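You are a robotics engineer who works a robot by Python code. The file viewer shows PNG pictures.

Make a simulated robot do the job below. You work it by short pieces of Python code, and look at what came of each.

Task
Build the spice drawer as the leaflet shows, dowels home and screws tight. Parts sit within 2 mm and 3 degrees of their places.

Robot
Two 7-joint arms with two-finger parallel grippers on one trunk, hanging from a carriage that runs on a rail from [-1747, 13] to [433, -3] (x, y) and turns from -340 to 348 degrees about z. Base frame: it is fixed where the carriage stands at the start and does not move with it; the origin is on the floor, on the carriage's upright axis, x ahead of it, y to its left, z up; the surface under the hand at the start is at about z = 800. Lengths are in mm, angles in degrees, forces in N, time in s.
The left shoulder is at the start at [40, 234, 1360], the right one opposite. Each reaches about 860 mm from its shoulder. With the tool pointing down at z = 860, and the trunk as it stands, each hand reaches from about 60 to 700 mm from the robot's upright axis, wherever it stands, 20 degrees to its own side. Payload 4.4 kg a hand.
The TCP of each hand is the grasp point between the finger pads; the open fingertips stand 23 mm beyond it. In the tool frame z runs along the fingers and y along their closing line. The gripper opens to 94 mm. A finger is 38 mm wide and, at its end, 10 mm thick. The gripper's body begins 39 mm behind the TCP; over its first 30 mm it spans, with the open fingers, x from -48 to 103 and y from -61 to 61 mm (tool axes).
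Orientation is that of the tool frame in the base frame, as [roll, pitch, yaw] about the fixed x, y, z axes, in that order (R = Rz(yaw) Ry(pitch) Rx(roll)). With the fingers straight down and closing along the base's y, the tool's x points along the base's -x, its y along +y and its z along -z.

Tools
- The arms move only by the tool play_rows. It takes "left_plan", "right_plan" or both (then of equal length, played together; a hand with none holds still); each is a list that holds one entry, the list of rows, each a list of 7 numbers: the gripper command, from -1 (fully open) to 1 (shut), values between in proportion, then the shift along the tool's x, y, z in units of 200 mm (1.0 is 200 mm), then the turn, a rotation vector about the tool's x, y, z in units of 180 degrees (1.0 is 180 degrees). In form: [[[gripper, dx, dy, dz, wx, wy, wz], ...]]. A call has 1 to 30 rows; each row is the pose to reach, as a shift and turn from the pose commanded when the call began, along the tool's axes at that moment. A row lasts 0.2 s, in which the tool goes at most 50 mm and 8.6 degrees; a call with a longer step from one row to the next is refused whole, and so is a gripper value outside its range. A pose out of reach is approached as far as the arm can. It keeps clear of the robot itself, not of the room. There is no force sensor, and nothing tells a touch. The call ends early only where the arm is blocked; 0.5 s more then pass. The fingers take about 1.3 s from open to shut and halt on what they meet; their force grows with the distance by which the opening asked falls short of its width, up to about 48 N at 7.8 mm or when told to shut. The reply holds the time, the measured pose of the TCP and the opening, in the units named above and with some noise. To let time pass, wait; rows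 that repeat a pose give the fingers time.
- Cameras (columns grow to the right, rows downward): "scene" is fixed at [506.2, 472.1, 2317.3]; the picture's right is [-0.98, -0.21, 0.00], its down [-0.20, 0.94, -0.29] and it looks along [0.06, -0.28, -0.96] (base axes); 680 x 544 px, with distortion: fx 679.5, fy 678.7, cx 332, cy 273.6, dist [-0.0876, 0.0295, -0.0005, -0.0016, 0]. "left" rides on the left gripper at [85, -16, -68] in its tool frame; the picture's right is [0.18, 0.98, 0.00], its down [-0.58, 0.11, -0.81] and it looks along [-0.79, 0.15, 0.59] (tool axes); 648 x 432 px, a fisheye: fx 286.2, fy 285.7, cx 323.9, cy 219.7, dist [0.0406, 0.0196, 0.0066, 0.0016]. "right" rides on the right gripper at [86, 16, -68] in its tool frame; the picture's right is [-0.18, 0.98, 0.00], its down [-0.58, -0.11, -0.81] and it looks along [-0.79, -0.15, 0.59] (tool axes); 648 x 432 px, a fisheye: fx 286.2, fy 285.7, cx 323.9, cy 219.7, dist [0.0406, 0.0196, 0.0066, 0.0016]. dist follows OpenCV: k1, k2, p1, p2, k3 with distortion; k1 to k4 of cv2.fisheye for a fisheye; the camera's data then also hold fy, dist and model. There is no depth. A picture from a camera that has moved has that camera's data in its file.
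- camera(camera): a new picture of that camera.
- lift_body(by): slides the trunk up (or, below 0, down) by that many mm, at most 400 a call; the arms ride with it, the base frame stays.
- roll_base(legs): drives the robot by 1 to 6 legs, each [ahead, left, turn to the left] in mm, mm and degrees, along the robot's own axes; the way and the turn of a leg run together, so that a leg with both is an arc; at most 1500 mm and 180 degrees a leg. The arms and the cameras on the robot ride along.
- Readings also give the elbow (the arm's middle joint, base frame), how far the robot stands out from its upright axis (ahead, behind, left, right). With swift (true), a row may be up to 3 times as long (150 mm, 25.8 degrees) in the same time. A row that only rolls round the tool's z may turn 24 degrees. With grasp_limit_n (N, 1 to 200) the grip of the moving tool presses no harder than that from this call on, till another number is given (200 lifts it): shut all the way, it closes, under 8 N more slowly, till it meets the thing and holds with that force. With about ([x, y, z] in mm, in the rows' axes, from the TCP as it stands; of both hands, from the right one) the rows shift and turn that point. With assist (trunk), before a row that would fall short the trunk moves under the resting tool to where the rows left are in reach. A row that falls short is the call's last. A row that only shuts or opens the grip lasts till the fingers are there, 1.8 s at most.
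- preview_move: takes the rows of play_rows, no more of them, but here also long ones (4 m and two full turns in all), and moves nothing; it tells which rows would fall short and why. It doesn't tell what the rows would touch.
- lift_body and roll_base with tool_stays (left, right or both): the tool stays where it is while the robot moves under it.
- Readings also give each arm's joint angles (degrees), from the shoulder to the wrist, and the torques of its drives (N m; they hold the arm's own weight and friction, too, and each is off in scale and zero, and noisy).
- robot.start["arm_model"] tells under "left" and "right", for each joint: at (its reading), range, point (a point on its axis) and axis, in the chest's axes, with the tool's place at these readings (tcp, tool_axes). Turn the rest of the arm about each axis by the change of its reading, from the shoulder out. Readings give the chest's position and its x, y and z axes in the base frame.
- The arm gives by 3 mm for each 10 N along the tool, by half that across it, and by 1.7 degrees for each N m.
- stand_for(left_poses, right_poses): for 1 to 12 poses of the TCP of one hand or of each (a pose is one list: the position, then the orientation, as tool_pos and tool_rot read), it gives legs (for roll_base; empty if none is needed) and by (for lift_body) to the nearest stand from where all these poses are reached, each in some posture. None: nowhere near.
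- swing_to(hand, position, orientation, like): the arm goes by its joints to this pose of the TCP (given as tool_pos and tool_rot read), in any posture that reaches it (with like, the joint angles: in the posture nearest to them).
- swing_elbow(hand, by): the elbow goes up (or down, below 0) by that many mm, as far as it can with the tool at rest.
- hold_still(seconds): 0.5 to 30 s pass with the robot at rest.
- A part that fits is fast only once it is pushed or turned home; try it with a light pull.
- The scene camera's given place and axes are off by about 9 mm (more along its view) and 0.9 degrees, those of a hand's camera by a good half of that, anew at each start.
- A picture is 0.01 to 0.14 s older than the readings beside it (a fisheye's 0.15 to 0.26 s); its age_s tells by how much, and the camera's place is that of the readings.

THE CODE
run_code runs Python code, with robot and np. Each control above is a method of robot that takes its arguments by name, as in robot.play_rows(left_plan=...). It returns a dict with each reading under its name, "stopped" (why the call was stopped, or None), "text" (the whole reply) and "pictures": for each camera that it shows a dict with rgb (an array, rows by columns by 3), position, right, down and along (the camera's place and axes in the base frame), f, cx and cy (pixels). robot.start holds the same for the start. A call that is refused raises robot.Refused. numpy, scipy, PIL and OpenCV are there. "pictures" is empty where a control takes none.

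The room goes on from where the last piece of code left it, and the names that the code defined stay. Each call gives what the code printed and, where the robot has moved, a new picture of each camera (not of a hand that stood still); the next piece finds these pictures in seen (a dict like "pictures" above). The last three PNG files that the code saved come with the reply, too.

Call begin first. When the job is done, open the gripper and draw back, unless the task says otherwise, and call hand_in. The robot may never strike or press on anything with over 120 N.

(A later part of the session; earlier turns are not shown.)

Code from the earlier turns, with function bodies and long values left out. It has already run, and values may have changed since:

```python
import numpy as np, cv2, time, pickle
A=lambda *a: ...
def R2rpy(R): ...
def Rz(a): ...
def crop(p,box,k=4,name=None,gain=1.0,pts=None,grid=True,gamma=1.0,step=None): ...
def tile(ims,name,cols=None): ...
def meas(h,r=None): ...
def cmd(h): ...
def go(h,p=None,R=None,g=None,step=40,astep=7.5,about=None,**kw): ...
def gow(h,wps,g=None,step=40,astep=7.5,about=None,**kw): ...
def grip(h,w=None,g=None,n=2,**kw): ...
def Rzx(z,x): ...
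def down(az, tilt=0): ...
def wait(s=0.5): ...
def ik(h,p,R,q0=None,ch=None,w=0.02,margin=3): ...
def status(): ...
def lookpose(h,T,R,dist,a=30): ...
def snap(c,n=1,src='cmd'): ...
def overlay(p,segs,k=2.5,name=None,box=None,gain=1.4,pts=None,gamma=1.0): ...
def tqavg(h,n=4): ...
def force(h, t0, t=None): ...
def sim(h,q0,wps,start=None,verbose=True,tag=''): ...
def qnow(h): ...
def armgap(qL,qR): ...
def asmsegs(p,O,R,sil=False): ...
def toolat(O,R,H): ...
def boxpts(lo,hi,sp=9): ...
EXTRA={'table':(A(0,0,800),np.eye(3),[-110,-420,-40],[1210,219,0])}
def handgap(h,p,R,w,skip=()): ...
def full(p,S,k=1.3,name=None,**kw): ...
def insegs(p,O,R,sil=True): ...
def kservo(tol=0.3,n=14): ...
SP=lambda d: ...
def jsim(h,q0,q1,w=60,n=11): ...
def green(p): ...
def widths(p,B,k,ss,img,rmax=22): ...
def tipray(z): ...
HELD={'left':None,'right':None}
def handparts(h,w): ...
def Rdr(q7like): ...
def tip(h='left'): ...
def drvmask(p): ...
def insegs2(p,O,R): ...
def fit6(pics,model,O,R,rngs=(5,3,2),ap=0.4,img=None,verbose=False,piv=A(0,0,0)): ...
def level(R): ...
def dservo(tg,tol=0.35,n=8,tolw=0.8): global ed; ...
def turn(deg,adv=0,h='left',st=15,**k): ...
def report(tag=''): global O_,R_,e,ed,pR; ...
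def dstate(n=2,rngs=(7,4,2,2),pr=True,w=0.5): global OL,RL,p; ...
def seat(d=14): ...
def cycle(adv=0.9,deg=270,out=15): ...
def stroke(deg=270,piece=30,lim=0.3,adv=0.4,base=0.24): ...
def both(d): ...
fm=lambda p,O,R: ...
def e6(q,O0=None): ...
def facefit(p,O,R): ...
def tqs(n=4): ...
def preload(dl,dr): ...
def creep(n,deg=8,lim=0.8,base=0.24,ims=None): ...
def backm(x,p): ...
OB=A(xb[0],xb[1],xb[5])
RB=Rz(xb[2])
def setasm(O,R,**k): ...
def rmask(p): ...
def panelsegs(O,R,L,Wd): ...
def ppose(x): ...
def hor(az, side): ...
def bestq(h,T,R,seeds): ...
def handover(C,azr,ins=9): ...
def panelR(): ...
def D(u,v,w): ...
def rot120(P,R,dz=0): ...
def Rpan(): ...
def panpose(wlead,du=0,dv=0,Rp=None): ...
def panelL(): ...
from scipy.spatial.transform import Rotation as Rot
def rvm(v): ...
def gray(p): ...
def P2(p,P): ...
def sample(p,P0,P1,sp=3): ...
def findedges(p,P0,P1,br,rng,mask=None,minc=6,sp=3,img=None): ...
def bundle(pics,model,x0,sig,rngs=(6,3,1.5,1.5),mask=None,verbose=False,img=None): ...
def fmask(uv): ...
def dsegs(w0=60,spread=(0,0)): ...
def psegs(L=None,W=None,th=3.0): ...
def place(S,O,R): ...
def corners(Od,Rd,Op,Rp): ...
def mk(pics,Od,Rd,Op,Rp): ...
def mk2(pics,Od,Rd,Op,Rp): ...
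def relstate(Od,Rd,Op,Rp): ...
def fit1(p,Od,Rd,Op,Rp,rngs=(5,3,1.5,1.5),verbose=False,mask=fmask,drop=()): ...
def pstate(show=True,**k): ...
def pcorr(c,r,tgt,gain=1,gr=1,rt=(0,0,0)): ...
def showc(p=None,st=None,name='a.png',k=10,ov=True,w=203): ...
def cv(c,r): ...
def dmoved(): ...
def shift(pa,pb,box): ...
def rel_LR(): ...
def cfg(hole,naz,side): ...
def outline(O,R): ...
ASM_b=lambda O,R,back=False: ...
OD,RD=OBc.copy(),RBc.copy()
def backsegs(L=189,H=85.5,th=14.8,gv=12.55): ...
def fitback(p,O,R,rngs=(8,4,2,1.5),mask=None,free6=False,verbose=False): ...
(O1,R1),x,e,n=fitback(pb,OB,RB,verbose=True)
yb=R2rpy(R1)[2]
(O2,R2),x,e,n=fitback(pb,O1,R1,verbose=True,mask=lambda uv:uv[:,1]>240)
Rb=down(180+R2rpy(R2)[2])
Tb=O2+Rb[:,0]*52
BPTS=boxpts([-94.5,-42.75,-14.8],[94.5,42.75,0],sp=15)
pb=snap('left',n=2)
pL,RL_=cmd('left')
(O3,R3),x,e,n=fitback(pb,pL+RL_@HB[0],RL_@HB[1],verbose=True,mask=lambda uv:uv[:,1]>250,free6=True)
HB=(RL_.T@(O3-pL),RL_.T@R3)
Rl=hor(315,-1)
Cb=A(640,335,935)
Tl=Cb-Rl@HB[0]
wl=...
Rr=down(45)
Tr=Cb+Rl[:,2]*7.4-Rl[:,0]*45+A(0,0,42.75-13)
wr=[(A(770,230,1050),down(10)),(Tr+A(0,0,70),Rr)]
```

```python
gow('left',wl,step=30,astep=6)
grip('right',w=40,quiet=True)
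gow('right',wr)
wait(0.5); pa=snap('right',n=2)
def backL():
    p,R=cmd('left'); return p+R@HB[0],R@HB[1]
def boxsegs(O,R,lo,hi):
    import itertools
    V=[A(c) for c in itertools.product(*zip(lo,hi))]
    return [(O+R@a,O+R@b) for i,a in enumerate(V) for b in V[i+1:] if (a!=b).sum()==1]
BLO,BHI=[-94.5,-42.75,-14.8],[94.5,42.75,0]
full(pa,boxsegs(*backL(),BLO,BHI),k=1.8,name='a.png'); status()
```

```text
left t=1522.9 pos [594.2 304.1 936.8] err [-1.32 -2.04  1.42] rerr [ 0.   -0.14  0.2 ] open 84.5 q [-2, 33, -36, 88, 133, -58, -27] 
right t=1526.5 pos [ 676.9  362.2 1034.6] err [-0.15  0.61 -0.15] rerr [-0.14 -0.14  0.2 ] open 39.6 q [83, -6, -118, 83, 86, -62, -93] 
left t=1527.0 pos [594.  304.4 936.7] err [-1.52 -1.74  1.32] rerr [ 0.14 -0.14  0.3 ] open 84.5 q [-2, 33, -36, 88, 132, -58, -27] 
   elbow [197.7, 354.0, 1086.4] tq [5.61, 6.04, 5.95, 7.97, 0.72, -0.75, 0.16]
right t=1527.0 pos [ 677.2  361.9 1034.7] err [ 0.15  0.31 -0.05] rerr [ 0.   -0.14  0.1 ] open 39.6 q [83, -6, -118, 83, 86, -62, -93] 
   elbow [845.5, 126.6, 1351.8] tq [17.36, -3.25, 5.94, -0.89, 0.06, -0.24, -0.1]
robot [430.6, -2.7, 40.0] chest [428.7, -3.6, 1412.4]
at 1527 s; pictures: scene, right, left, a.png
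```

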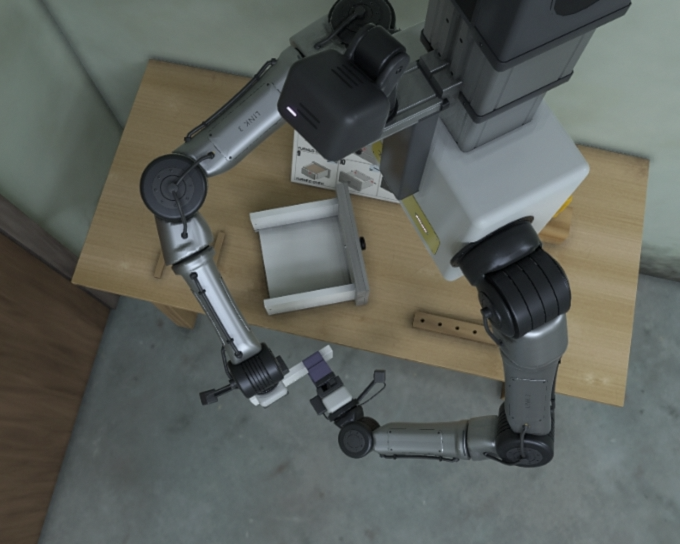

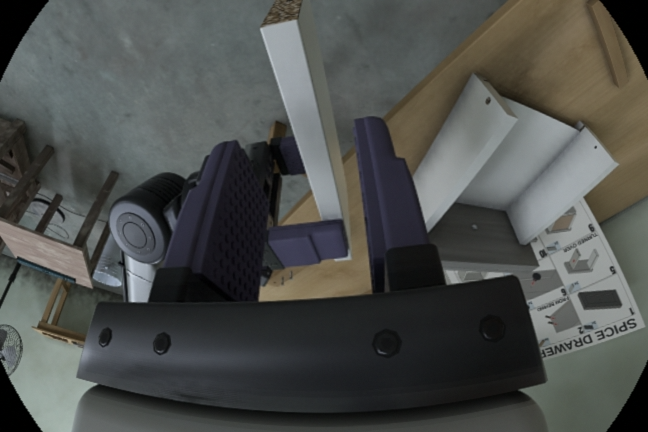

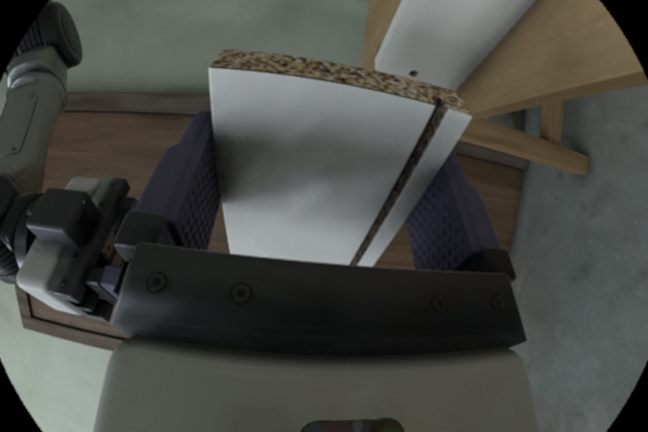

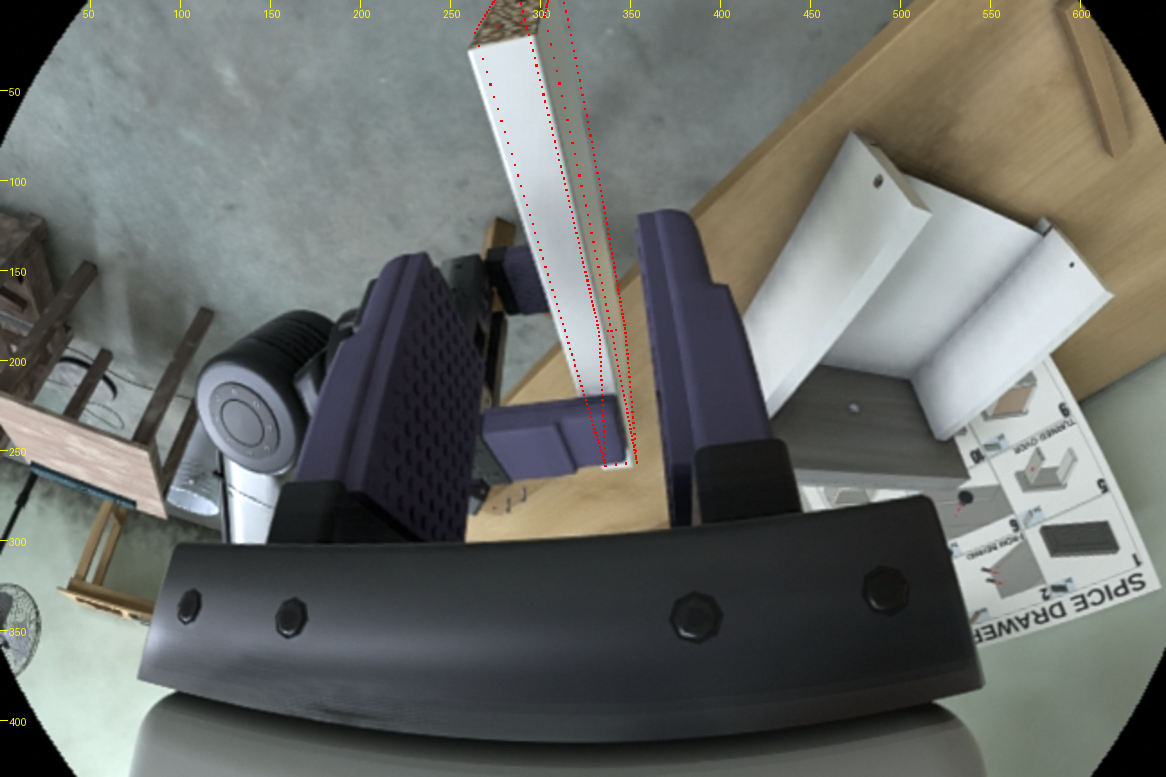

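```python
def topsegs(L=189,H=85.5,th=14.8,x0=-30):
    a=L/2;b=-H/2
    return [(A(x0,b,0),A(a,b,0),A(0,0,-1),'ti'),(A(x0,b,-th),A(a,b,-th),A(0,0,1),'to'),(A(a,b,0),A(a,b,-th),A(-1,0,0),'te'),(A(a,b,0),A(a,-b,0),None,'vi'),(A(a,b,-th),A(a,-b,-th),None,'vo'),(A(x0,-b,-th),A(a,-b,-th),None,'bo')]
O,R=backL(); print(np.round(R,2))
un=lambda x:(O+x[:3],rvm(x[3:6])@R)
m=lambda x,j:place(topsegs(),*un(x))
x,e,n=bundle([pa],m,np.zeros(6),[3,3,1.5,0.3,0.3,0.5],rngs=(8,4,2,1.5),verbose=True); print(np.round(x,2),e,n)
Ob_,Rb_=un(x)
Tr=Ob_+Rb_@A(45,-42.75+13,-7.4); azb=np.degrees(np.arctan2(Rb_[1,0],Rb_[0,0])); Rr=down(azb); print(Tr,azb)
go('right',Tr+A(0,0,35),Rr,near=True,step=15,quiet=True)
go('right',Tr,Rr,near=True,step=8); wait(0.5)
pa=snap('right',n=2); pl=snap('left')
tile([full(pa,boxsegs(Ob_,Rb_,BLO,BHI),k=1.1),full(pl,boxsegs(*backL(),BLO,BHI),k=1.1)],'a.png')
```

```text
[[ 0.71 -0.   -0.7 ]
 [ 0.7   0.01  0.71]
 [ 0.   -1.    0.01]]
0 ti 63 -0.0 0.09 | 0 to 64 -0.03 0.11 | 0 te 11 -0.01 0.55 | 0 vi 7 0.02 0.16 | 0 vo 3 -1.45 0.13 | 0 bo 19 -0.02 0.14 | 
[-4.45 -0.68 -3.98 -0.29 -0.99  0.08] 0.07380132569044624 167
[672.32 360.63 961.37] 44.72003671352291
right t=1529.3 pos [671.9 359.9 961.3] err [-0.42 -0.73 -0.07] rerr [-0.07  0.07 -0.32] open 39.6 q [75, -9, -122, 74, 82, -58, -95]
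at 1530 s; pictures: scene, right, a.png
```

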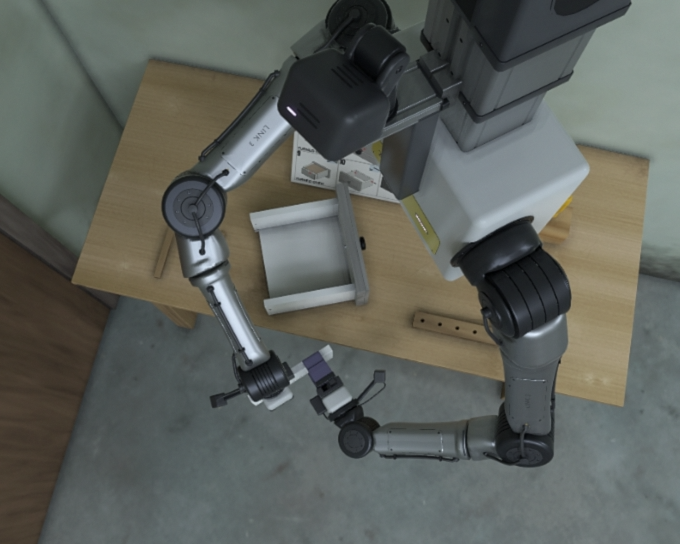

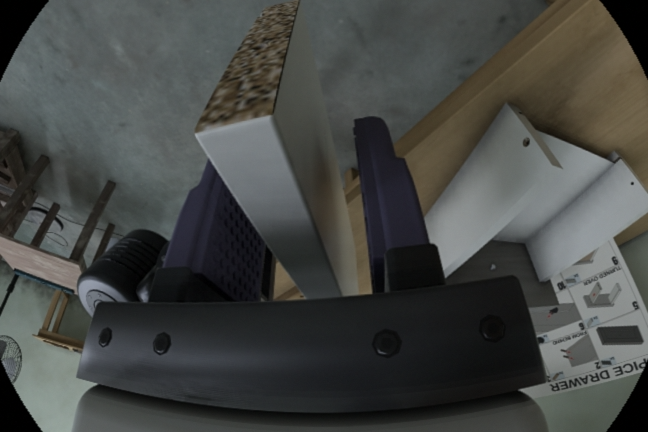

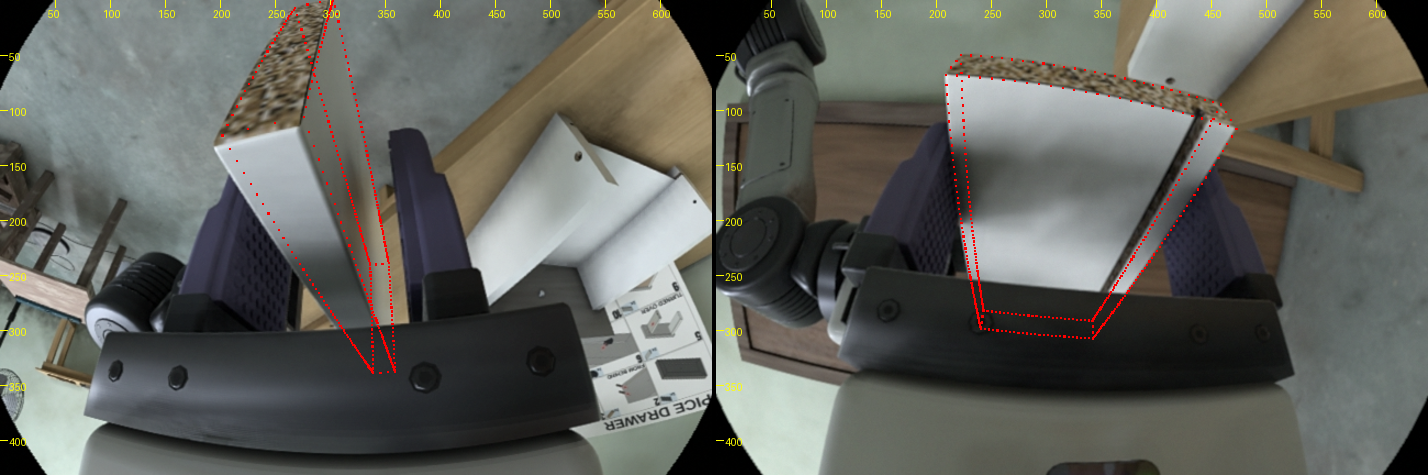

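```python
O,R=backL(); O=O+(Ob_-O)*A(1,1,0)
un=lambda x:(O+x[:3],rvm(x[3:6])@R)
m=lambda x,j:place(topsegs(),*un(x))
x,e,n=bundle([pa],m,np.zeros(6),[3,3,1.5,0.3,0.3,0.5],rngs=(12,6,3,1.5),verbose=True,mask=lambda uv:uv[:,1]>285); print(np.round(x,2),e,n)
Ob_,Rb_=un(x); pR,RR=cmd('right')
loc=RR.T@(Ob_+Rb_@A(45,-42.75,-7.4)-pR); print(loc,np.round(RR.T@Rb_,3))
go('right',pR+RR[:,1]*loc[1]+A(0,0,1.5),RR,near=True,step=3)
grip('right',w=21,near=True,contact=True,quiet=True)
grip('right',g=1,n=4,near=True,contact=True)
pR,RR=cmd('right'); HB2=(RR.T@(Ob_-pR),RR.T@Rb_)
grip('left',g=-1,n=3,near=True,contact=True)
HELD['left']=None; HELD['right']=HB2[0]+BPTS@HB2[1].T
pL,RL_=cmd('left')
go('left',pL-RL_[:,2]*25,RL_,near=True,step=6,quiet=True)
go('left',pL-RL_[:,2]*90,RL_,near=True,step=20); wait(0.5)
pa=snap('right',n=2); pl=snap('left',n=2)
def backR():
    p,R=cmd('right'); return p+R@HB2[0],R@HB2[1]
tile([full(pa,boxsegs(*backR(),BLO,BHI),k=1.1),full(pl,boxsegs(*backR(),BLO,BHI),k=1.1)],'a.png')
```

```text
0 ti 50 -0.02 0.21 | 0 to 41 -0.11 0.45 | 0 te 22 -0.1 0.44 | 0 vi 44 0.05 0.59 | 0 vo 35 -0.44 0.66 | 0 bo 6 -0.04 0.24 | 
[ 0.58  1.   -1.03 -0.15 -1.62 -0.07] 0.2423169923599147 198
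[  0.53  -0.56 -16.41] [[ 1.    0.02  0.  ]
 [ 0.    0.01 -1.  ]
 [-0.02  1.    0.01]]
right t=1530.2 pos [672.1 361.5 961.7] err [ 0.18  0.47 -1.17] rerr [-0.07 -0.07 -0.22] open 39.6 q [75, -9, -122, 74, 82, -58, -95] 
right t=1532.6 pos [672.5 361.  961.6] err [ 0.58 -0.03 -1.27] rerr [-0.07 -0.07  0.28] open 14.6 q [75, -9, -122, 74, 82, -58, -95] 
left t=1533.8 pos [594.9 303.1 936.4] err [-0.62 -3.04  1.02] rerr [ 0.07 -0.07  0.1 ] open 94.1 q [-2, 33, -36, 87, 133, -58, -27] 
left t=1536.5 pos [530.5 367.4 935.8] err [-1.38 -2.37  0.42] rerr [ 0.07 -0.07  0.1 ] open 94.1 q [-5, 40, -30, 84, 138, -67, -31]
at 1537 s; pictures: scene, right, left, a.png
```

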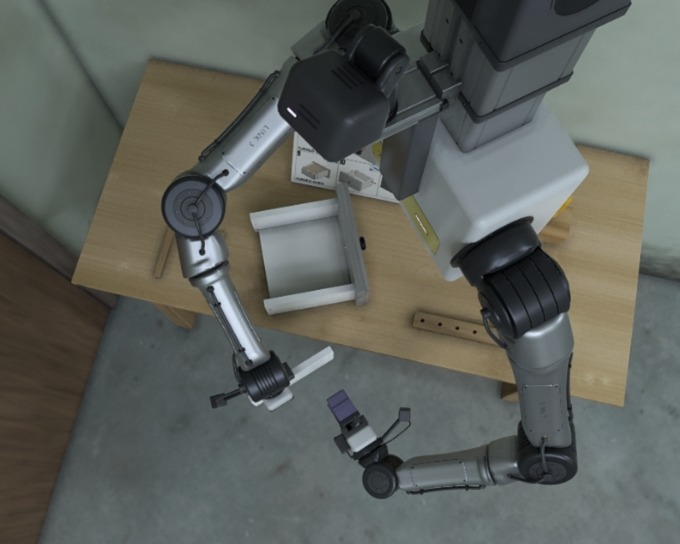

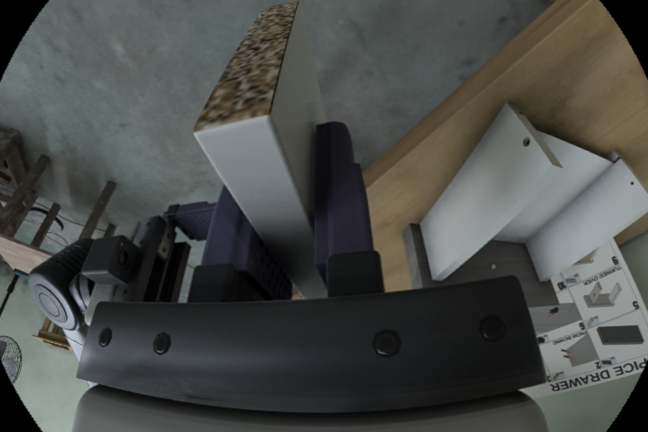

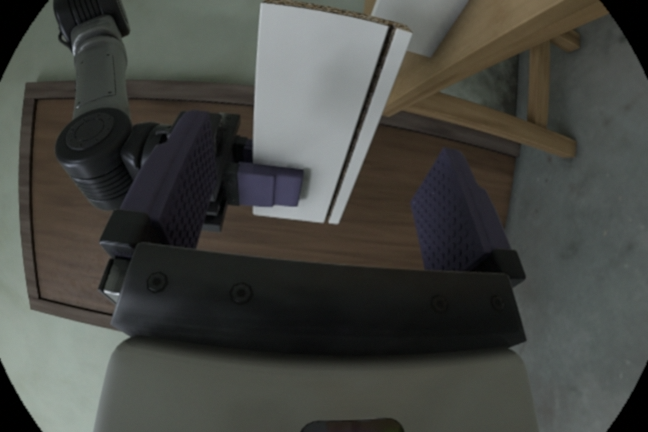

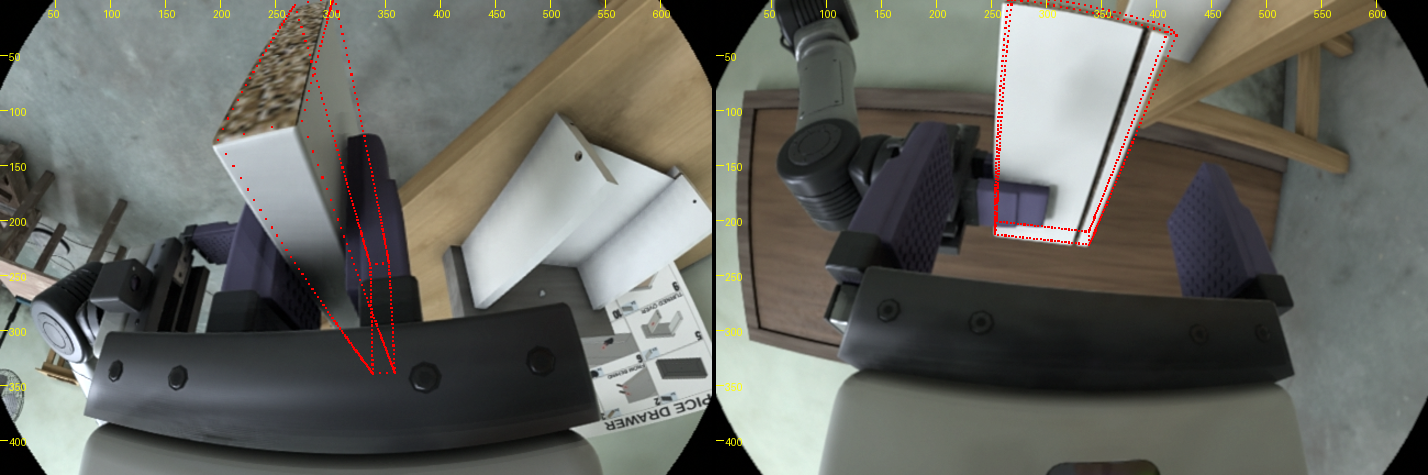

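```python
pR,RR=cmd('right')
R0=A([1,0,0],[0,0,-1],[0,1,0]) if False else np.array([[1,0,0],[0,0,-1],[0,1,0.]])
def hb(x): 
    Q=rvm(A(0,x[2],0))@R0
    return A(x[0],0,x[1])-Q@A(45,-42.75,-7.4),Q
def m(x,j):
    H=hb(x); O,R=pR+RR@H[0],RR@H[1]
    if j==0:
        S=place(topsegs(th=14.8)[:5],O,R); Q=rvm(x[9:12]); C=A(pa['position']); return [(C+x[12:15]+Q@(s[0]-C),C+x[12:15]+Q@(s[1]-C),s[2],s[3]) for s in S]
    return place(backsegs(),O+x[3:6],rvm(x[6:9])@R)
x0=np.zeros(15); x0[1]=-15.5
x,e,n=bundle([pa,pl],m,x0,[3,3,2,3,3,3,0.3,0.3,0.3,0.15,0.15,0.15,0.4,0.4,0.4],rngs=(10,6,3,1.5,1.5),verbose=True,mask=[lambda uv:uv[:,1]>285,lambda uv:(uv[:,0]<310)&(uv[:,1]>160)&(uv[:,1]<210)]); print(np.round(x,2),e,n)
tile([full(p,[s[:2] for s in m(x,j)],k=1.1) for j,p in enumerate([pa,pl])],'a.png')
```

```text
0 ti 48 -0.02 0.16 | 0 to 45 -0.05 0.57 | 0 te 22 0.01 0.51 | 0 vi 43 0.04 0.44 | 0 vo 34 -0.39 0.77 | 1 top 50 -0.01 0.07 | 1 bot 67 -0.02 0.12 | 1 e- 47 0.0 0.3 | 1 e+ 27 0.07 0.2 | 1 g1 67 -0.14 0.08 | 1 g2 67 -0.55 0.29 | 
[  0.85 -16.65   0.49   2.14   1.36  -0.61  -0.08  -0.23   0.46  -0.05  -1.32  -0.67  -2.35   0.04   0.03] 0.1370185486039049 517
at 1537 s; pictures: a.png
```

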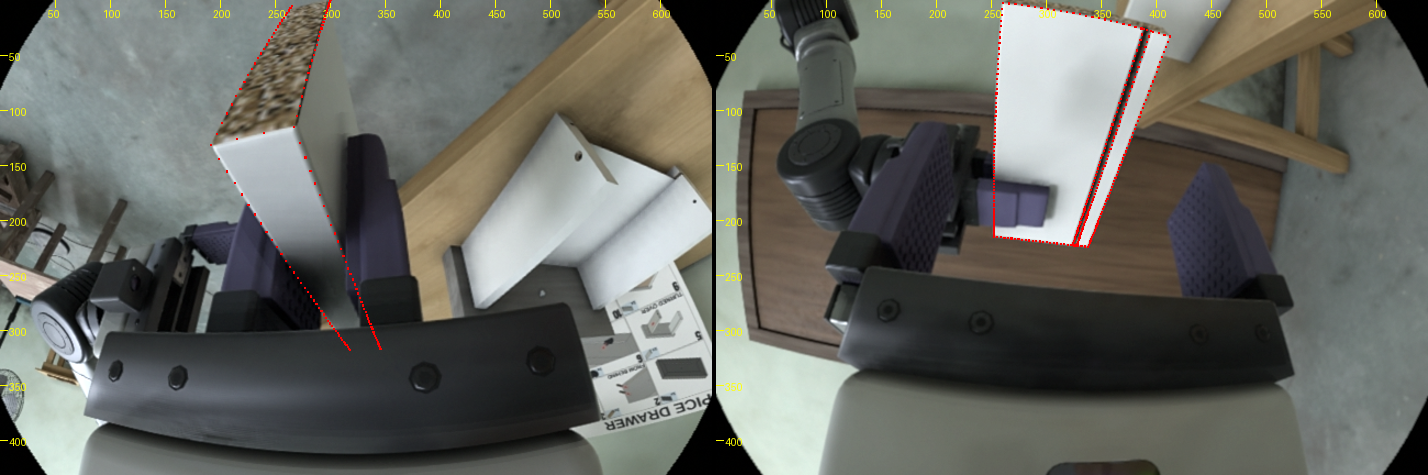

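```python
HB2=hb(A(0.8,-16.5,0.4))
HELD['right']=HB2[0]+BPTS@HB2[1].T
def backpose(dw=0,du=0,dv=0):
    return D(du,-20.2+dv,185.5+dw),RD@np.array([[1,0,0],[0,-1,0],[0,0,-1.]])
T,R=toolat(*backpose(28,0,6),HB2); print(T,R2rpy(R))
wr=[(A(740,260,990),down(80)),(T+A(0,0,105),R),(T,R)]
sim('right',qnow('right'),wr)
print(handgap('right',T,R,15)[:4])
gow('right',wr[:2],step=25,astep=6)
wait(0.5); pa=snap('right',n=2)
full(pa,asmsegs(pa,OD,RD),k=1.8,name='a.png')
```

```text
[784.58 138.4  874.76] [180.    0.4 113. ]
 right [740. 260. 990.] q [85, 7, -129, 98, 77, -52, -122] elb [ 907.   67. 1357.] clr 213 body/table e 0 mg 18
 right [785. 138. 980.] q [90, 18, -142, 114, 63, -44, -146] elb [ 951.    0. 1386.] clr 205 body/table e 0 mg 5
 right [785. 138. 875.] q [77, 14, -144, 98, 58, -39, -147] elb [ 928.   11. 1301.] clr 100 body/table e 0 mg 3
[(5.8, 'held', 'table'), (13.2, 'held', 'sideA'), (13.2, 'held', 'sideB'), (22.1, 'held', 'bottom')]
right t=1540.0 pos [783.9 140.1 979.6] err [-0.68  1.7  -0.16] rerr [-0.2 -0.3  0. ] open 14.6 q [83, 25, -132, 114, 62, -54, -152] 
Traceback (most recent call last):
  File "code285", line 11, in <module>
    full(pa,asmsegs(pa,OD,RD),k=1.8,name='a.png')
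            ~~~~~~~^^^^^^^^^^
  File "code117", line 10, in asmsegs
    S=boxsegs(p,O,R,[-FL/2,-FW/2,-FT],[FL/2,FW/2,0],sil)
TypeError: boxsegs() takes 4 positional arguments but 6 were given
at 1540 s; pictures: scene, right
```

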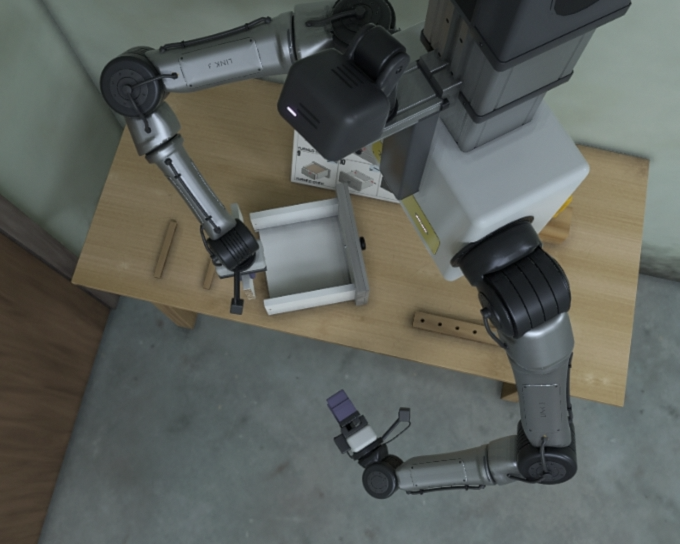

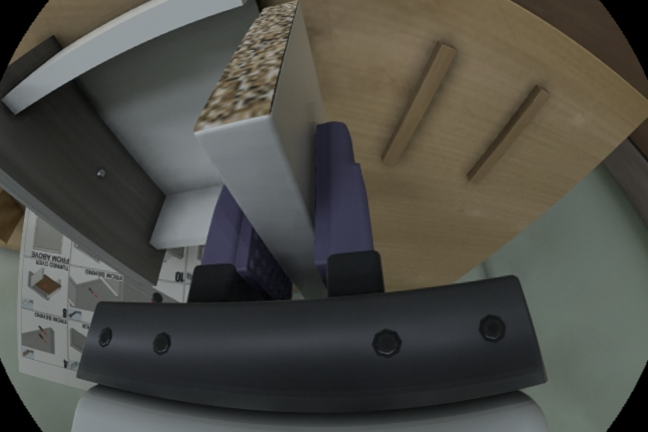

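```python
bsegs=boxsegs
def boxsegs(p,O,R,lo,hi,sil=False):
    c=R.T@(A(p['position'])-O); lo=A(lo);hi=A(hi); S=[]
    for ax in range(3):
        i,j=[k for k in range(3) if k!=ax]
        for si in(0,1):
            for sj in(0,1):
                vi=c[i]>hi[i] if si else c[i]<lo[i]; vj=c[j]>hi[j] if sj else c[j]<lo[j]
                if (vi!=vj) or (vi and vj and not sil):
                    a=np.zeros(3); a[i]=hi[i] if si else lo[i]; a[j]=hi[j] if sj else lo[j]; b=a.copy(); a[ax]=lo[ax]; b[ax]=hi[ax]
                    S.append((O+R@a,O+R@b,0))
    return S
gow('right',wr[2:],step=15,near=True)
# left observer candidates
for az,tl,dist in [(113,55,190),(130,55,190),(100,60,190)]:
    Rv=down(az,tl); Pv=lookpose('left',D(95,-20,205),Rv,dist,30)
    q,e=ik('left',Pv,Rv,A(10,40,-35,70,125,-70,-110)); print(az,np.round(Pv),np.round(q),round(e,1),armgap(q,qnow('right')),handgap('left',Pv,Rv,94)[:2])
wait(0.5); pa=snap('right',n=2)
full(pa,asmsegs(pa,OD,RD),k=1.8,name='a.png')
```

```text
right t=1542.3 pos [784.2 139.6 873.5] err [-0.38  1.2  -1.26] rerr [-0.16 -0.39 -0.1 ] open 14.6 q [71, 20, -134, 98, 56, -47, -154] 
113 [716. 256. 890.] [ 22.  21. -55.  78.  88. -60. -86.] 0.0 (34, 'body', 'cam') [(40.0, 'finger', 'sideB'), (61.5, 'finger', 'table')]
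130 [695. 242. 890.] [  9.  22. -46.  89.  74. -51. -72.] 0.0 (45, 'body', 'cam') [(21.1, 'finger', 'sideB'), (61.1, 'finger', 'table')]
100 [733. 265. 882.] [  29.   15.  -58.   62.   99.  -72. -103.] 0.0 (39, 'body', 'cam') [(53.0, 'finger', 'sideB'), (60.3, 'finger', 'table')]
at 1543 s; pictures: scene, right, a.png
```

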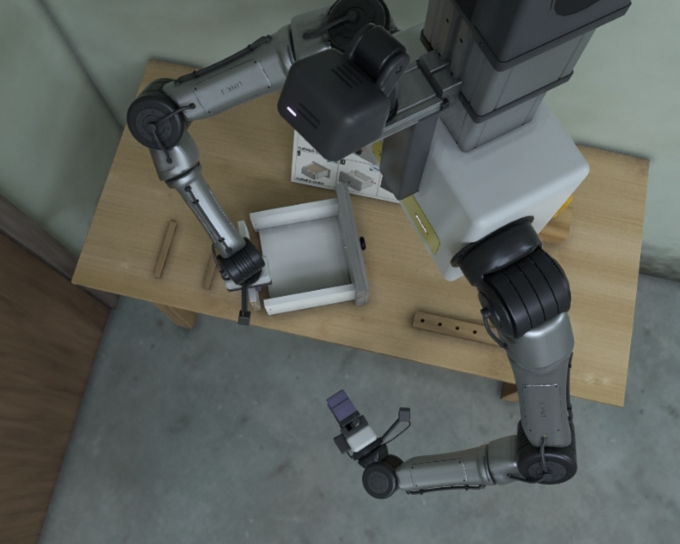

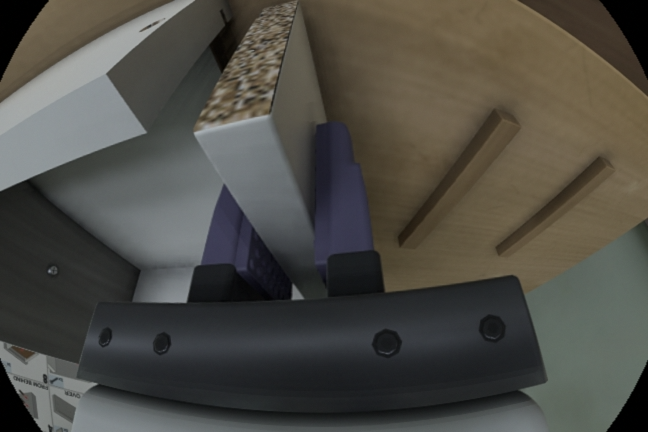

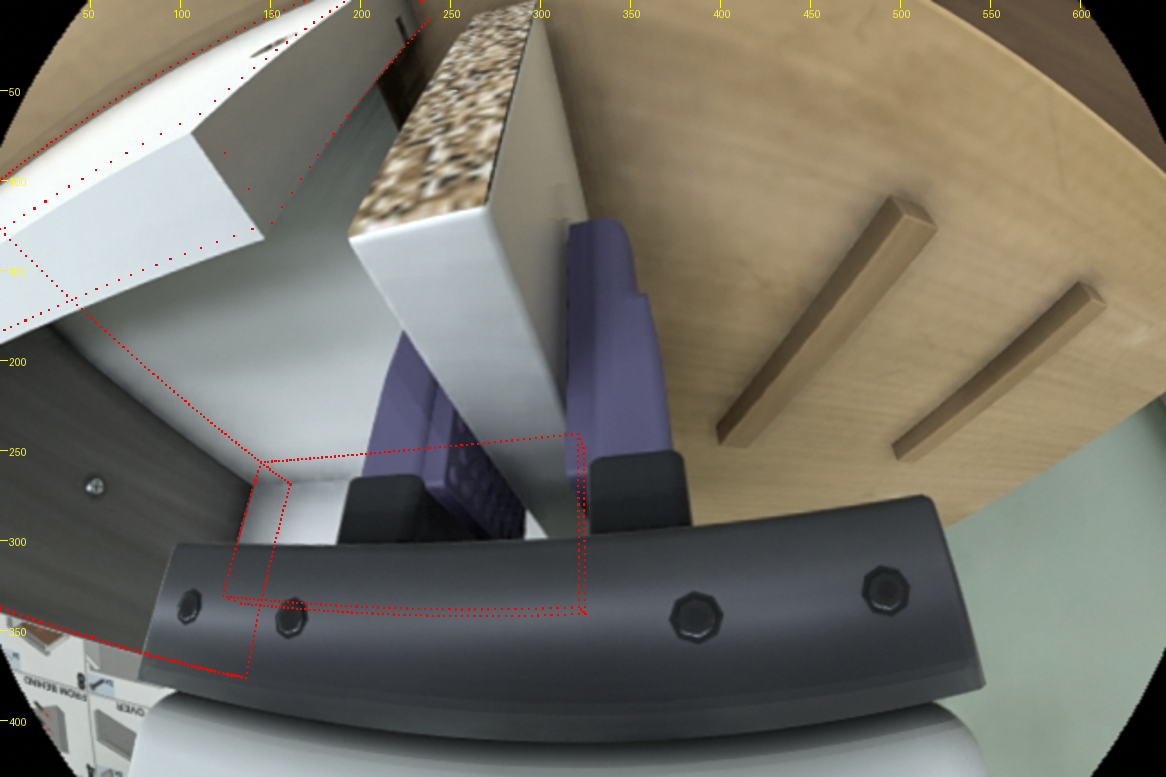

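```python
for az,tl,dist in [(105,68,240),(95,68,240),(113,70,250)]:
    Rv=down(az,tl); Pv=lookpose('left',D(95,-25,205),Rv,dist,28)
    q,e=ik('left',Pv,Rv,A(20,30,-45,70,105,-70,-100)); print(az,np.round(Pv),np.round(q),round(e,1),armgap(q,qnow('right')),handgap('left',Pv,Rv,20)[:2])
Rv=down(105,68); Pv=lookpose('left',D(95,-25,205),Rv,240,28)
wl=[(A(620,390,920),Rzx(Rz(300)@A(1,0,-0.2),Rz(200)@A(1,0,-1))),(Pv,Rv)]
sim('left',qnow('left'),wl)
```

```text
105 [708. 316. 866.] [  27.   16.  -49.   52.  105.  -79. -114.] 0.0 (103, 'body', 'cam') [(87.4, 'finger', 'table'), (100.7, 'finger', 'sideB')]
95 [732. 321. 866.] [  36.    7.  -52.   32.  102.  -89. -124.] 0.0 (100, 'body', 'cam') [(94.8, 'finger', 'table'), (101.9, 'finger', 'sideB')]
113 [684. 318. 860.] [  21.   19.  -46.   58.  107.  -73. -112.] 0.0 (121, 'body', 'cam') [(84.5, 'finger', 'table'), (110.6, 'finger', 'sideB')]
 left [620. 390. 920.] q [14, 31, -36, 70, 119, -78, -66] elb [ 275.  403. 1097.] clr 175 cam/table e 0 mg 30
 left [708. 316. 866.] q [26, 15, -46, 52, 101, -81, -114] elb [ 400.  373. 1090.] clr 133 body/table e 0 mg 33
at 1543 s; pictures: none, as the robot has not moved
```

```python
gow('left',wl); wait(0.5)
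pl=snap('left',n=2); pa=snap('right',n=2)
S=boxsegs(pl,*backR(),BLO,BHI)+asmsegs(pl,OD,RD)
overlay(pl,S,k=3,box=(100,0,520,260),name='a.png')
```

```text
left t=1546.1 pos [707.3 313.2 866.8] err [-0.82 -2.52  0.75] rerr [ 0.11 -0.01 -0.21] open 94.1 q [25, 15, -45, 53, 100, -81, -112]
at 1547 s; pictures: scene, left, a.png
```

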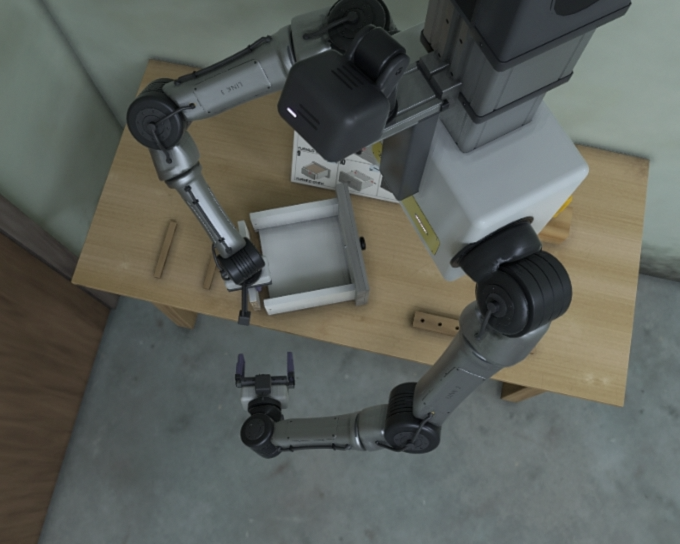

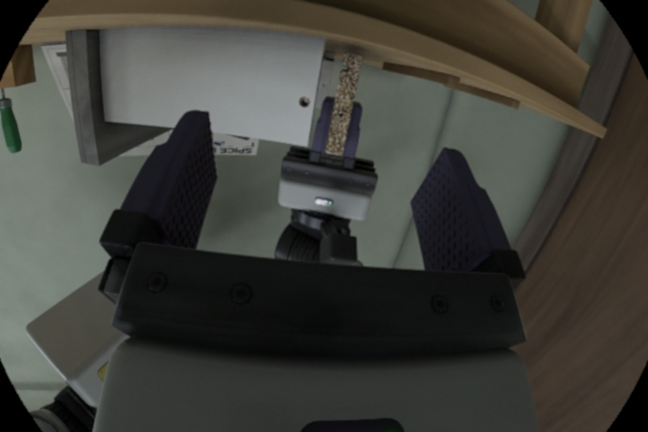

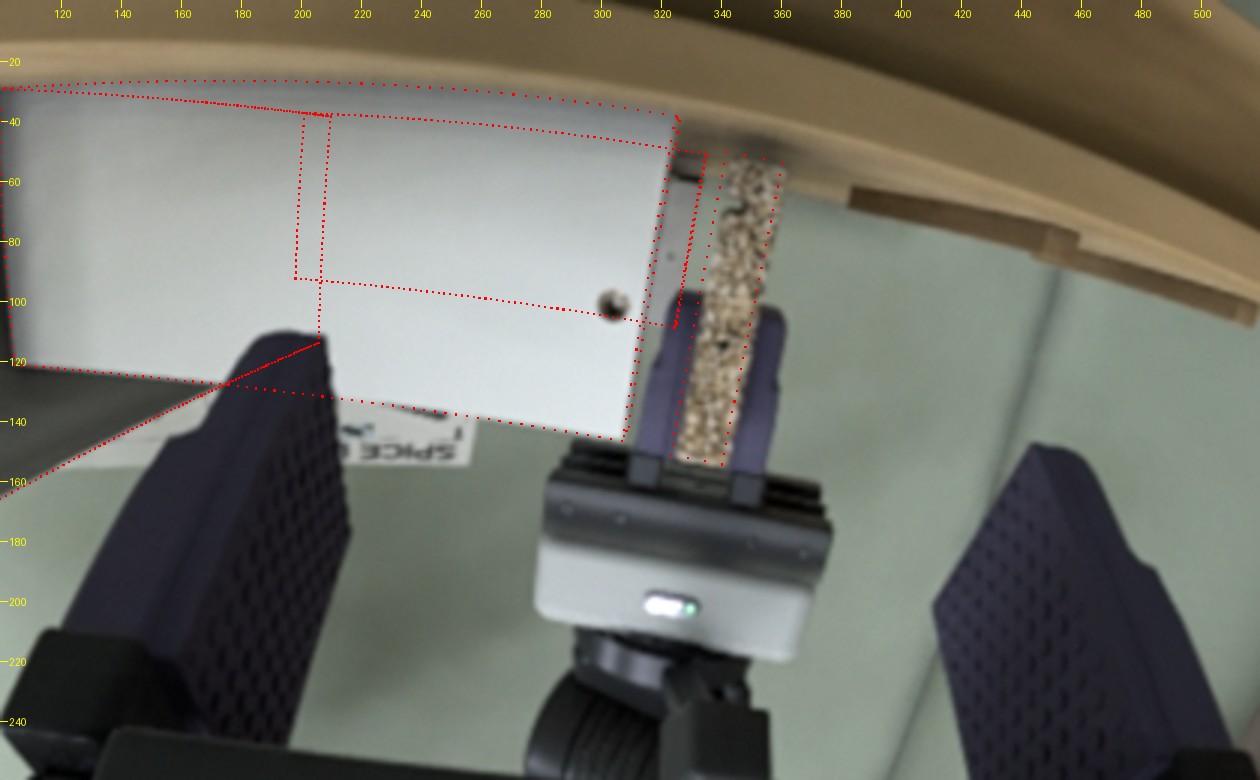

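```python
t0=tqavg('right')
for dv in (3,1.5,0,-1,-2,-3):
    T,R=toolat(*backpose(24,0,dv),HB2)
    go('right',T,R,near=True,step=3,contact=True,quiet=True); wait(0.5)
    p=snap('left'); f=np.ravel(force('right',t0))
    print(dv,np.round(meas('right')[0]-T,1),np.round(f,1),np.round(shift(pl,p,(326,110,350,152)),2),np.round(shift(pl,p,(290,90,315,115)),2))
    if f[2]<-3.5: break
pa=snap('right',n=2)
tile([crop(p,(290,30,380,165),k=6,gain=1.5),crop(pa,(60,0,340,270),k=3,gain=1.4)],'a.png')
```

```text
3 [-1.   1.  -1.2] [ 0.4 -0.2  2.4 -0.   0.1 -0. ] [-3.96 -4.01  0.99] [ 0.17 -0.03  1.  ]
1.5 [-0.6  0.4  0.2] [-2.4 -0.4  1.2  0.1 -0.5  0. ] [-3.64 -5.77  0.96] [ 0.16 -0.04  1.  ]
0 [-0.7  0.2 -1. ] [ 0.   3.6 -2.5 -0.6  0.1 -0. ] [-3.49 -7.75  0.94] [ 0.12 -0.05  1.  ]
-1 [ 1.   0.8 -0.7] [-1.7 -0.3  0.1  0.1 -0.4 -0. ] [-2.25 -9.12  0.97] [ 0.17 -0.03  1.  ]
-2 [1.  0.8 0.2] [ 0.3 -1.2 -0.2  0.3 -0.2 -0.1] [-2.3  -9.12  0.97] [ 0.03 -0.02  1.  ]
-3 [1.1 1.1 1.2] [ 0.8  0.2 -5.3  0.3  0.1 -0. ] [-2.28 -9.07  0.97] [-0.11  0.03  1.  ]
at 1554 s; pictures: scene, right, a.png
```

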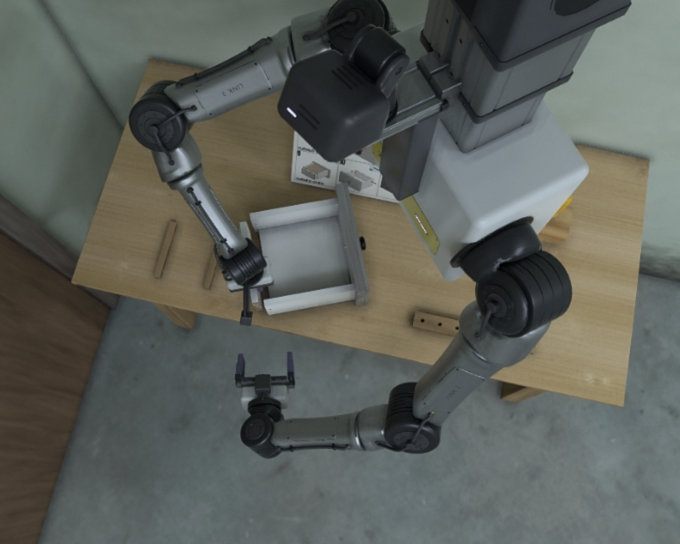

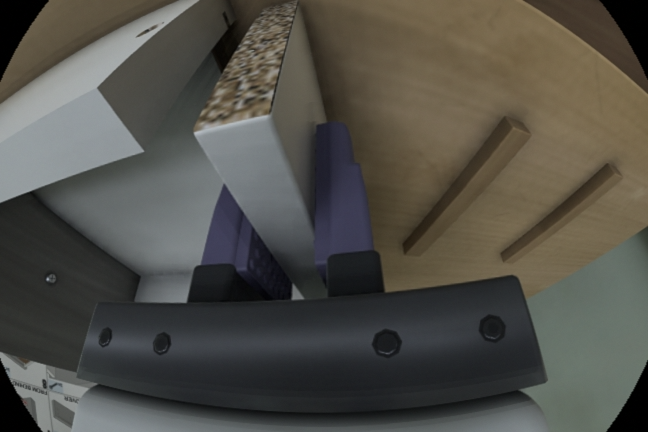

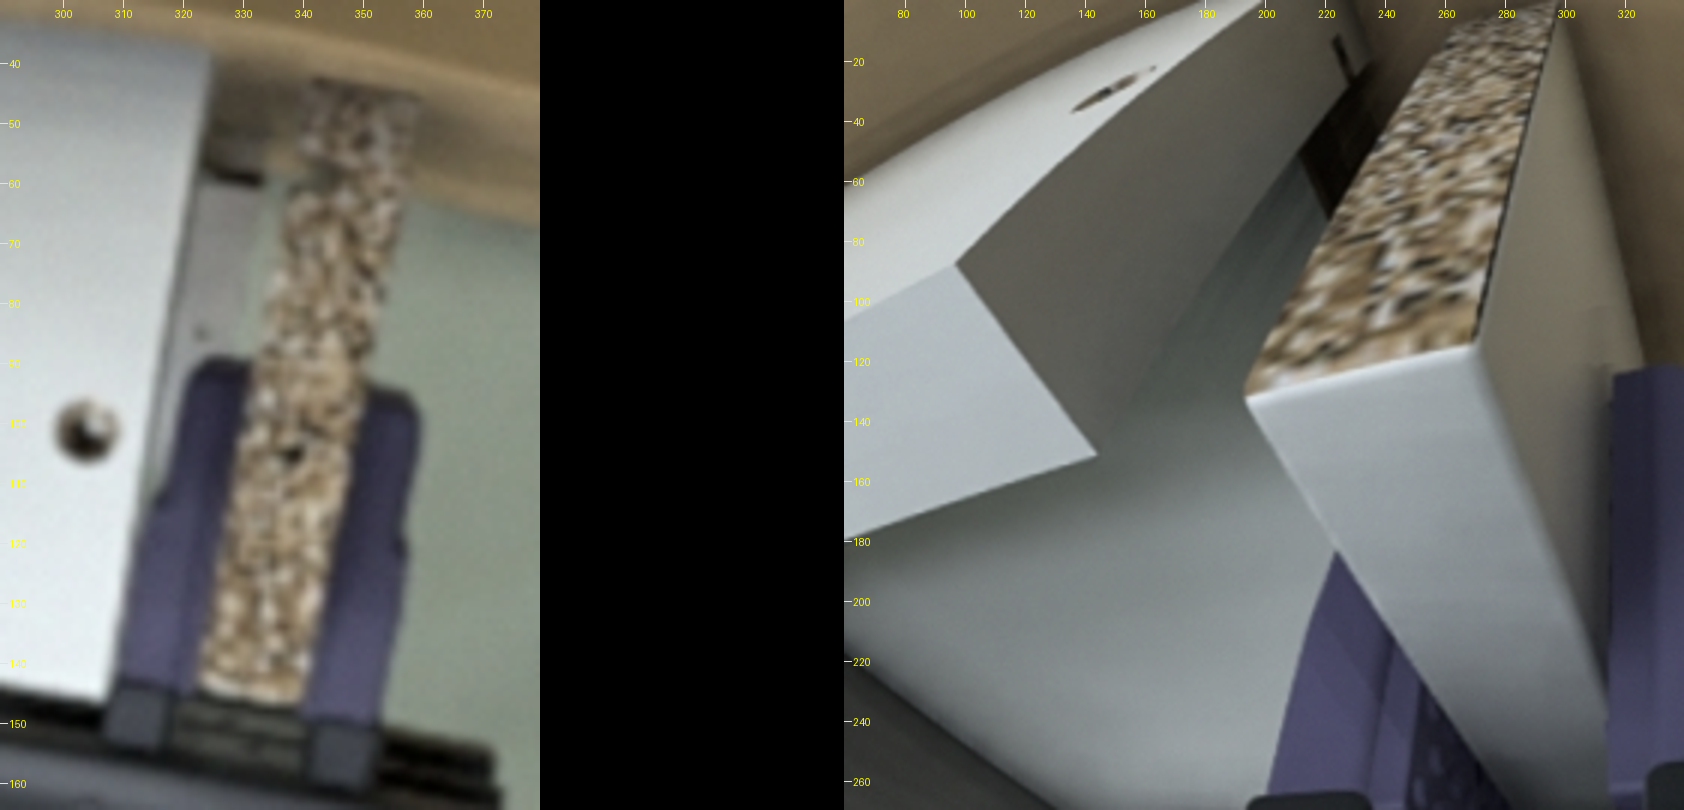

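```python
DV=-1.2
T,R=toolat(*backpose(24,0,DV),HB2)
go('right',T,R,near=True,step=3,contact=True,quiet=True)
grip('right',w=20,near=True,contact=True,quiet=True); wait(0.5)
grip('right',g=1,n=4,near=True,contact=True); wait(0.5)
pa=snap('right',n=3)
def sideBsegs(w0=150):
    return [(A(95.1,22.25,w0),A(95.1,22.25,199.5),A(1,0,0),'Bti'),(A(109.9,22.25,w0),A(109.9,22.25,199.5),None,'Bto'),(A(95.6,22.25,200.3),A(109.4,22.25,200.3),A(0,0,-1),'Bte'),
            (A(109.9,21,200.3),A(109.9,-40,200.3),A(0,0,-1),'Bvo'),(A(95.1,-35,200.3),A(95.1,21,200.3),None,'Bvi'),(A(109.9,-62.95,60),A(109.9,-62.95,190),A(0,1,0),'Bbo')]
def bmask(uv): # own fingers + palm
    return (uv[:,1]>262)
un=lambda x:(OD+x[:3],rvm(x[3:6])@RD)
piv=D(100,20,200)
un=lambda x:(piv+x[:3]+rvm(x[3:6])@(OD-piv),rvm(x[3:6])@RD)
x,e,n=bundle([pa],lambda x,j:place(sideBsegs(),*un(x)),np.zeros(6),[3,3,3,0.3,0.3,0.5],rngs=(14,6,3,1.5),verbose=True); print(np.round(x,2),e,n)
Od_,Rd_=un(x); S1=place(sideBsegs(),Od_,Rd_)
O,R=backR(); pv=O+R@A(94.5,-42.75,-7.4)
un2=lambda x:(pv+x[:3]+rvm(x[3:6])@(O-pv),rvm(x[3:6])@R)
x,e,n=bundle([pa],lambda x,j:place(topsegs(x0=20)[:5],*un2(x)),np.zeros(6),[3,3,3,0.3,0.3,0.5],rngs=(10,6,3,1.5),verbose=True); print(np.round(x,2),e,n)
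Ob_,Rb_=un2(x)
print(Rd_.T@(Ob_+Rb_@A(94.5,-42.75,0)-Od_),Rot.from_matrix(Rd_.T@Rb_@np.diag([1,-1,-1.])).as_rotvec(degrees=True))
overlay(pa,[s[:2] for s in S1+place(topsegs(x0=20)[:5],Ob_,Rb_)],k=4,box=(0,0,340,240),name='a.png')
```

```text
right t=1557.3 pos [781.5 137.5 867. ] err [ 0.6   0.67 -0.56] rerr [-0.16 -0.39  0.  ] open 14.6 q [70, 20, -134, 97, 56, -47, -154] 
0 Bti 42 0.01 0.06 | 0 Bto 33 0.03 0.07 | 0 Bte 24 0.01 0.05 | 0 Bvo 39 0.0 0.06 | 0 Bvi 19 -0.03 0.08 | 0 Bbo 57 -0.0 0.05 | 
[-1.06 -1.33  1.38 -0.    0.44  0.21] 0.04489102088221042 214
0 ti 59 -0.04 0.17 | 0 to 43 0.03 0.53 | 0 te 25 -0.13 0.22 | 0 vi 36 0.28 0.52 | 0 vo 37 1.26 0.91 | 
[-0.24 -0.16  0.97  0.8   0.19 -0.34] 0.18988737269213496 200
[ 95.26  21.01 210.68] [-0.54 -0.55  0.64]
at 1558 s; pictures: scene, a.png
```

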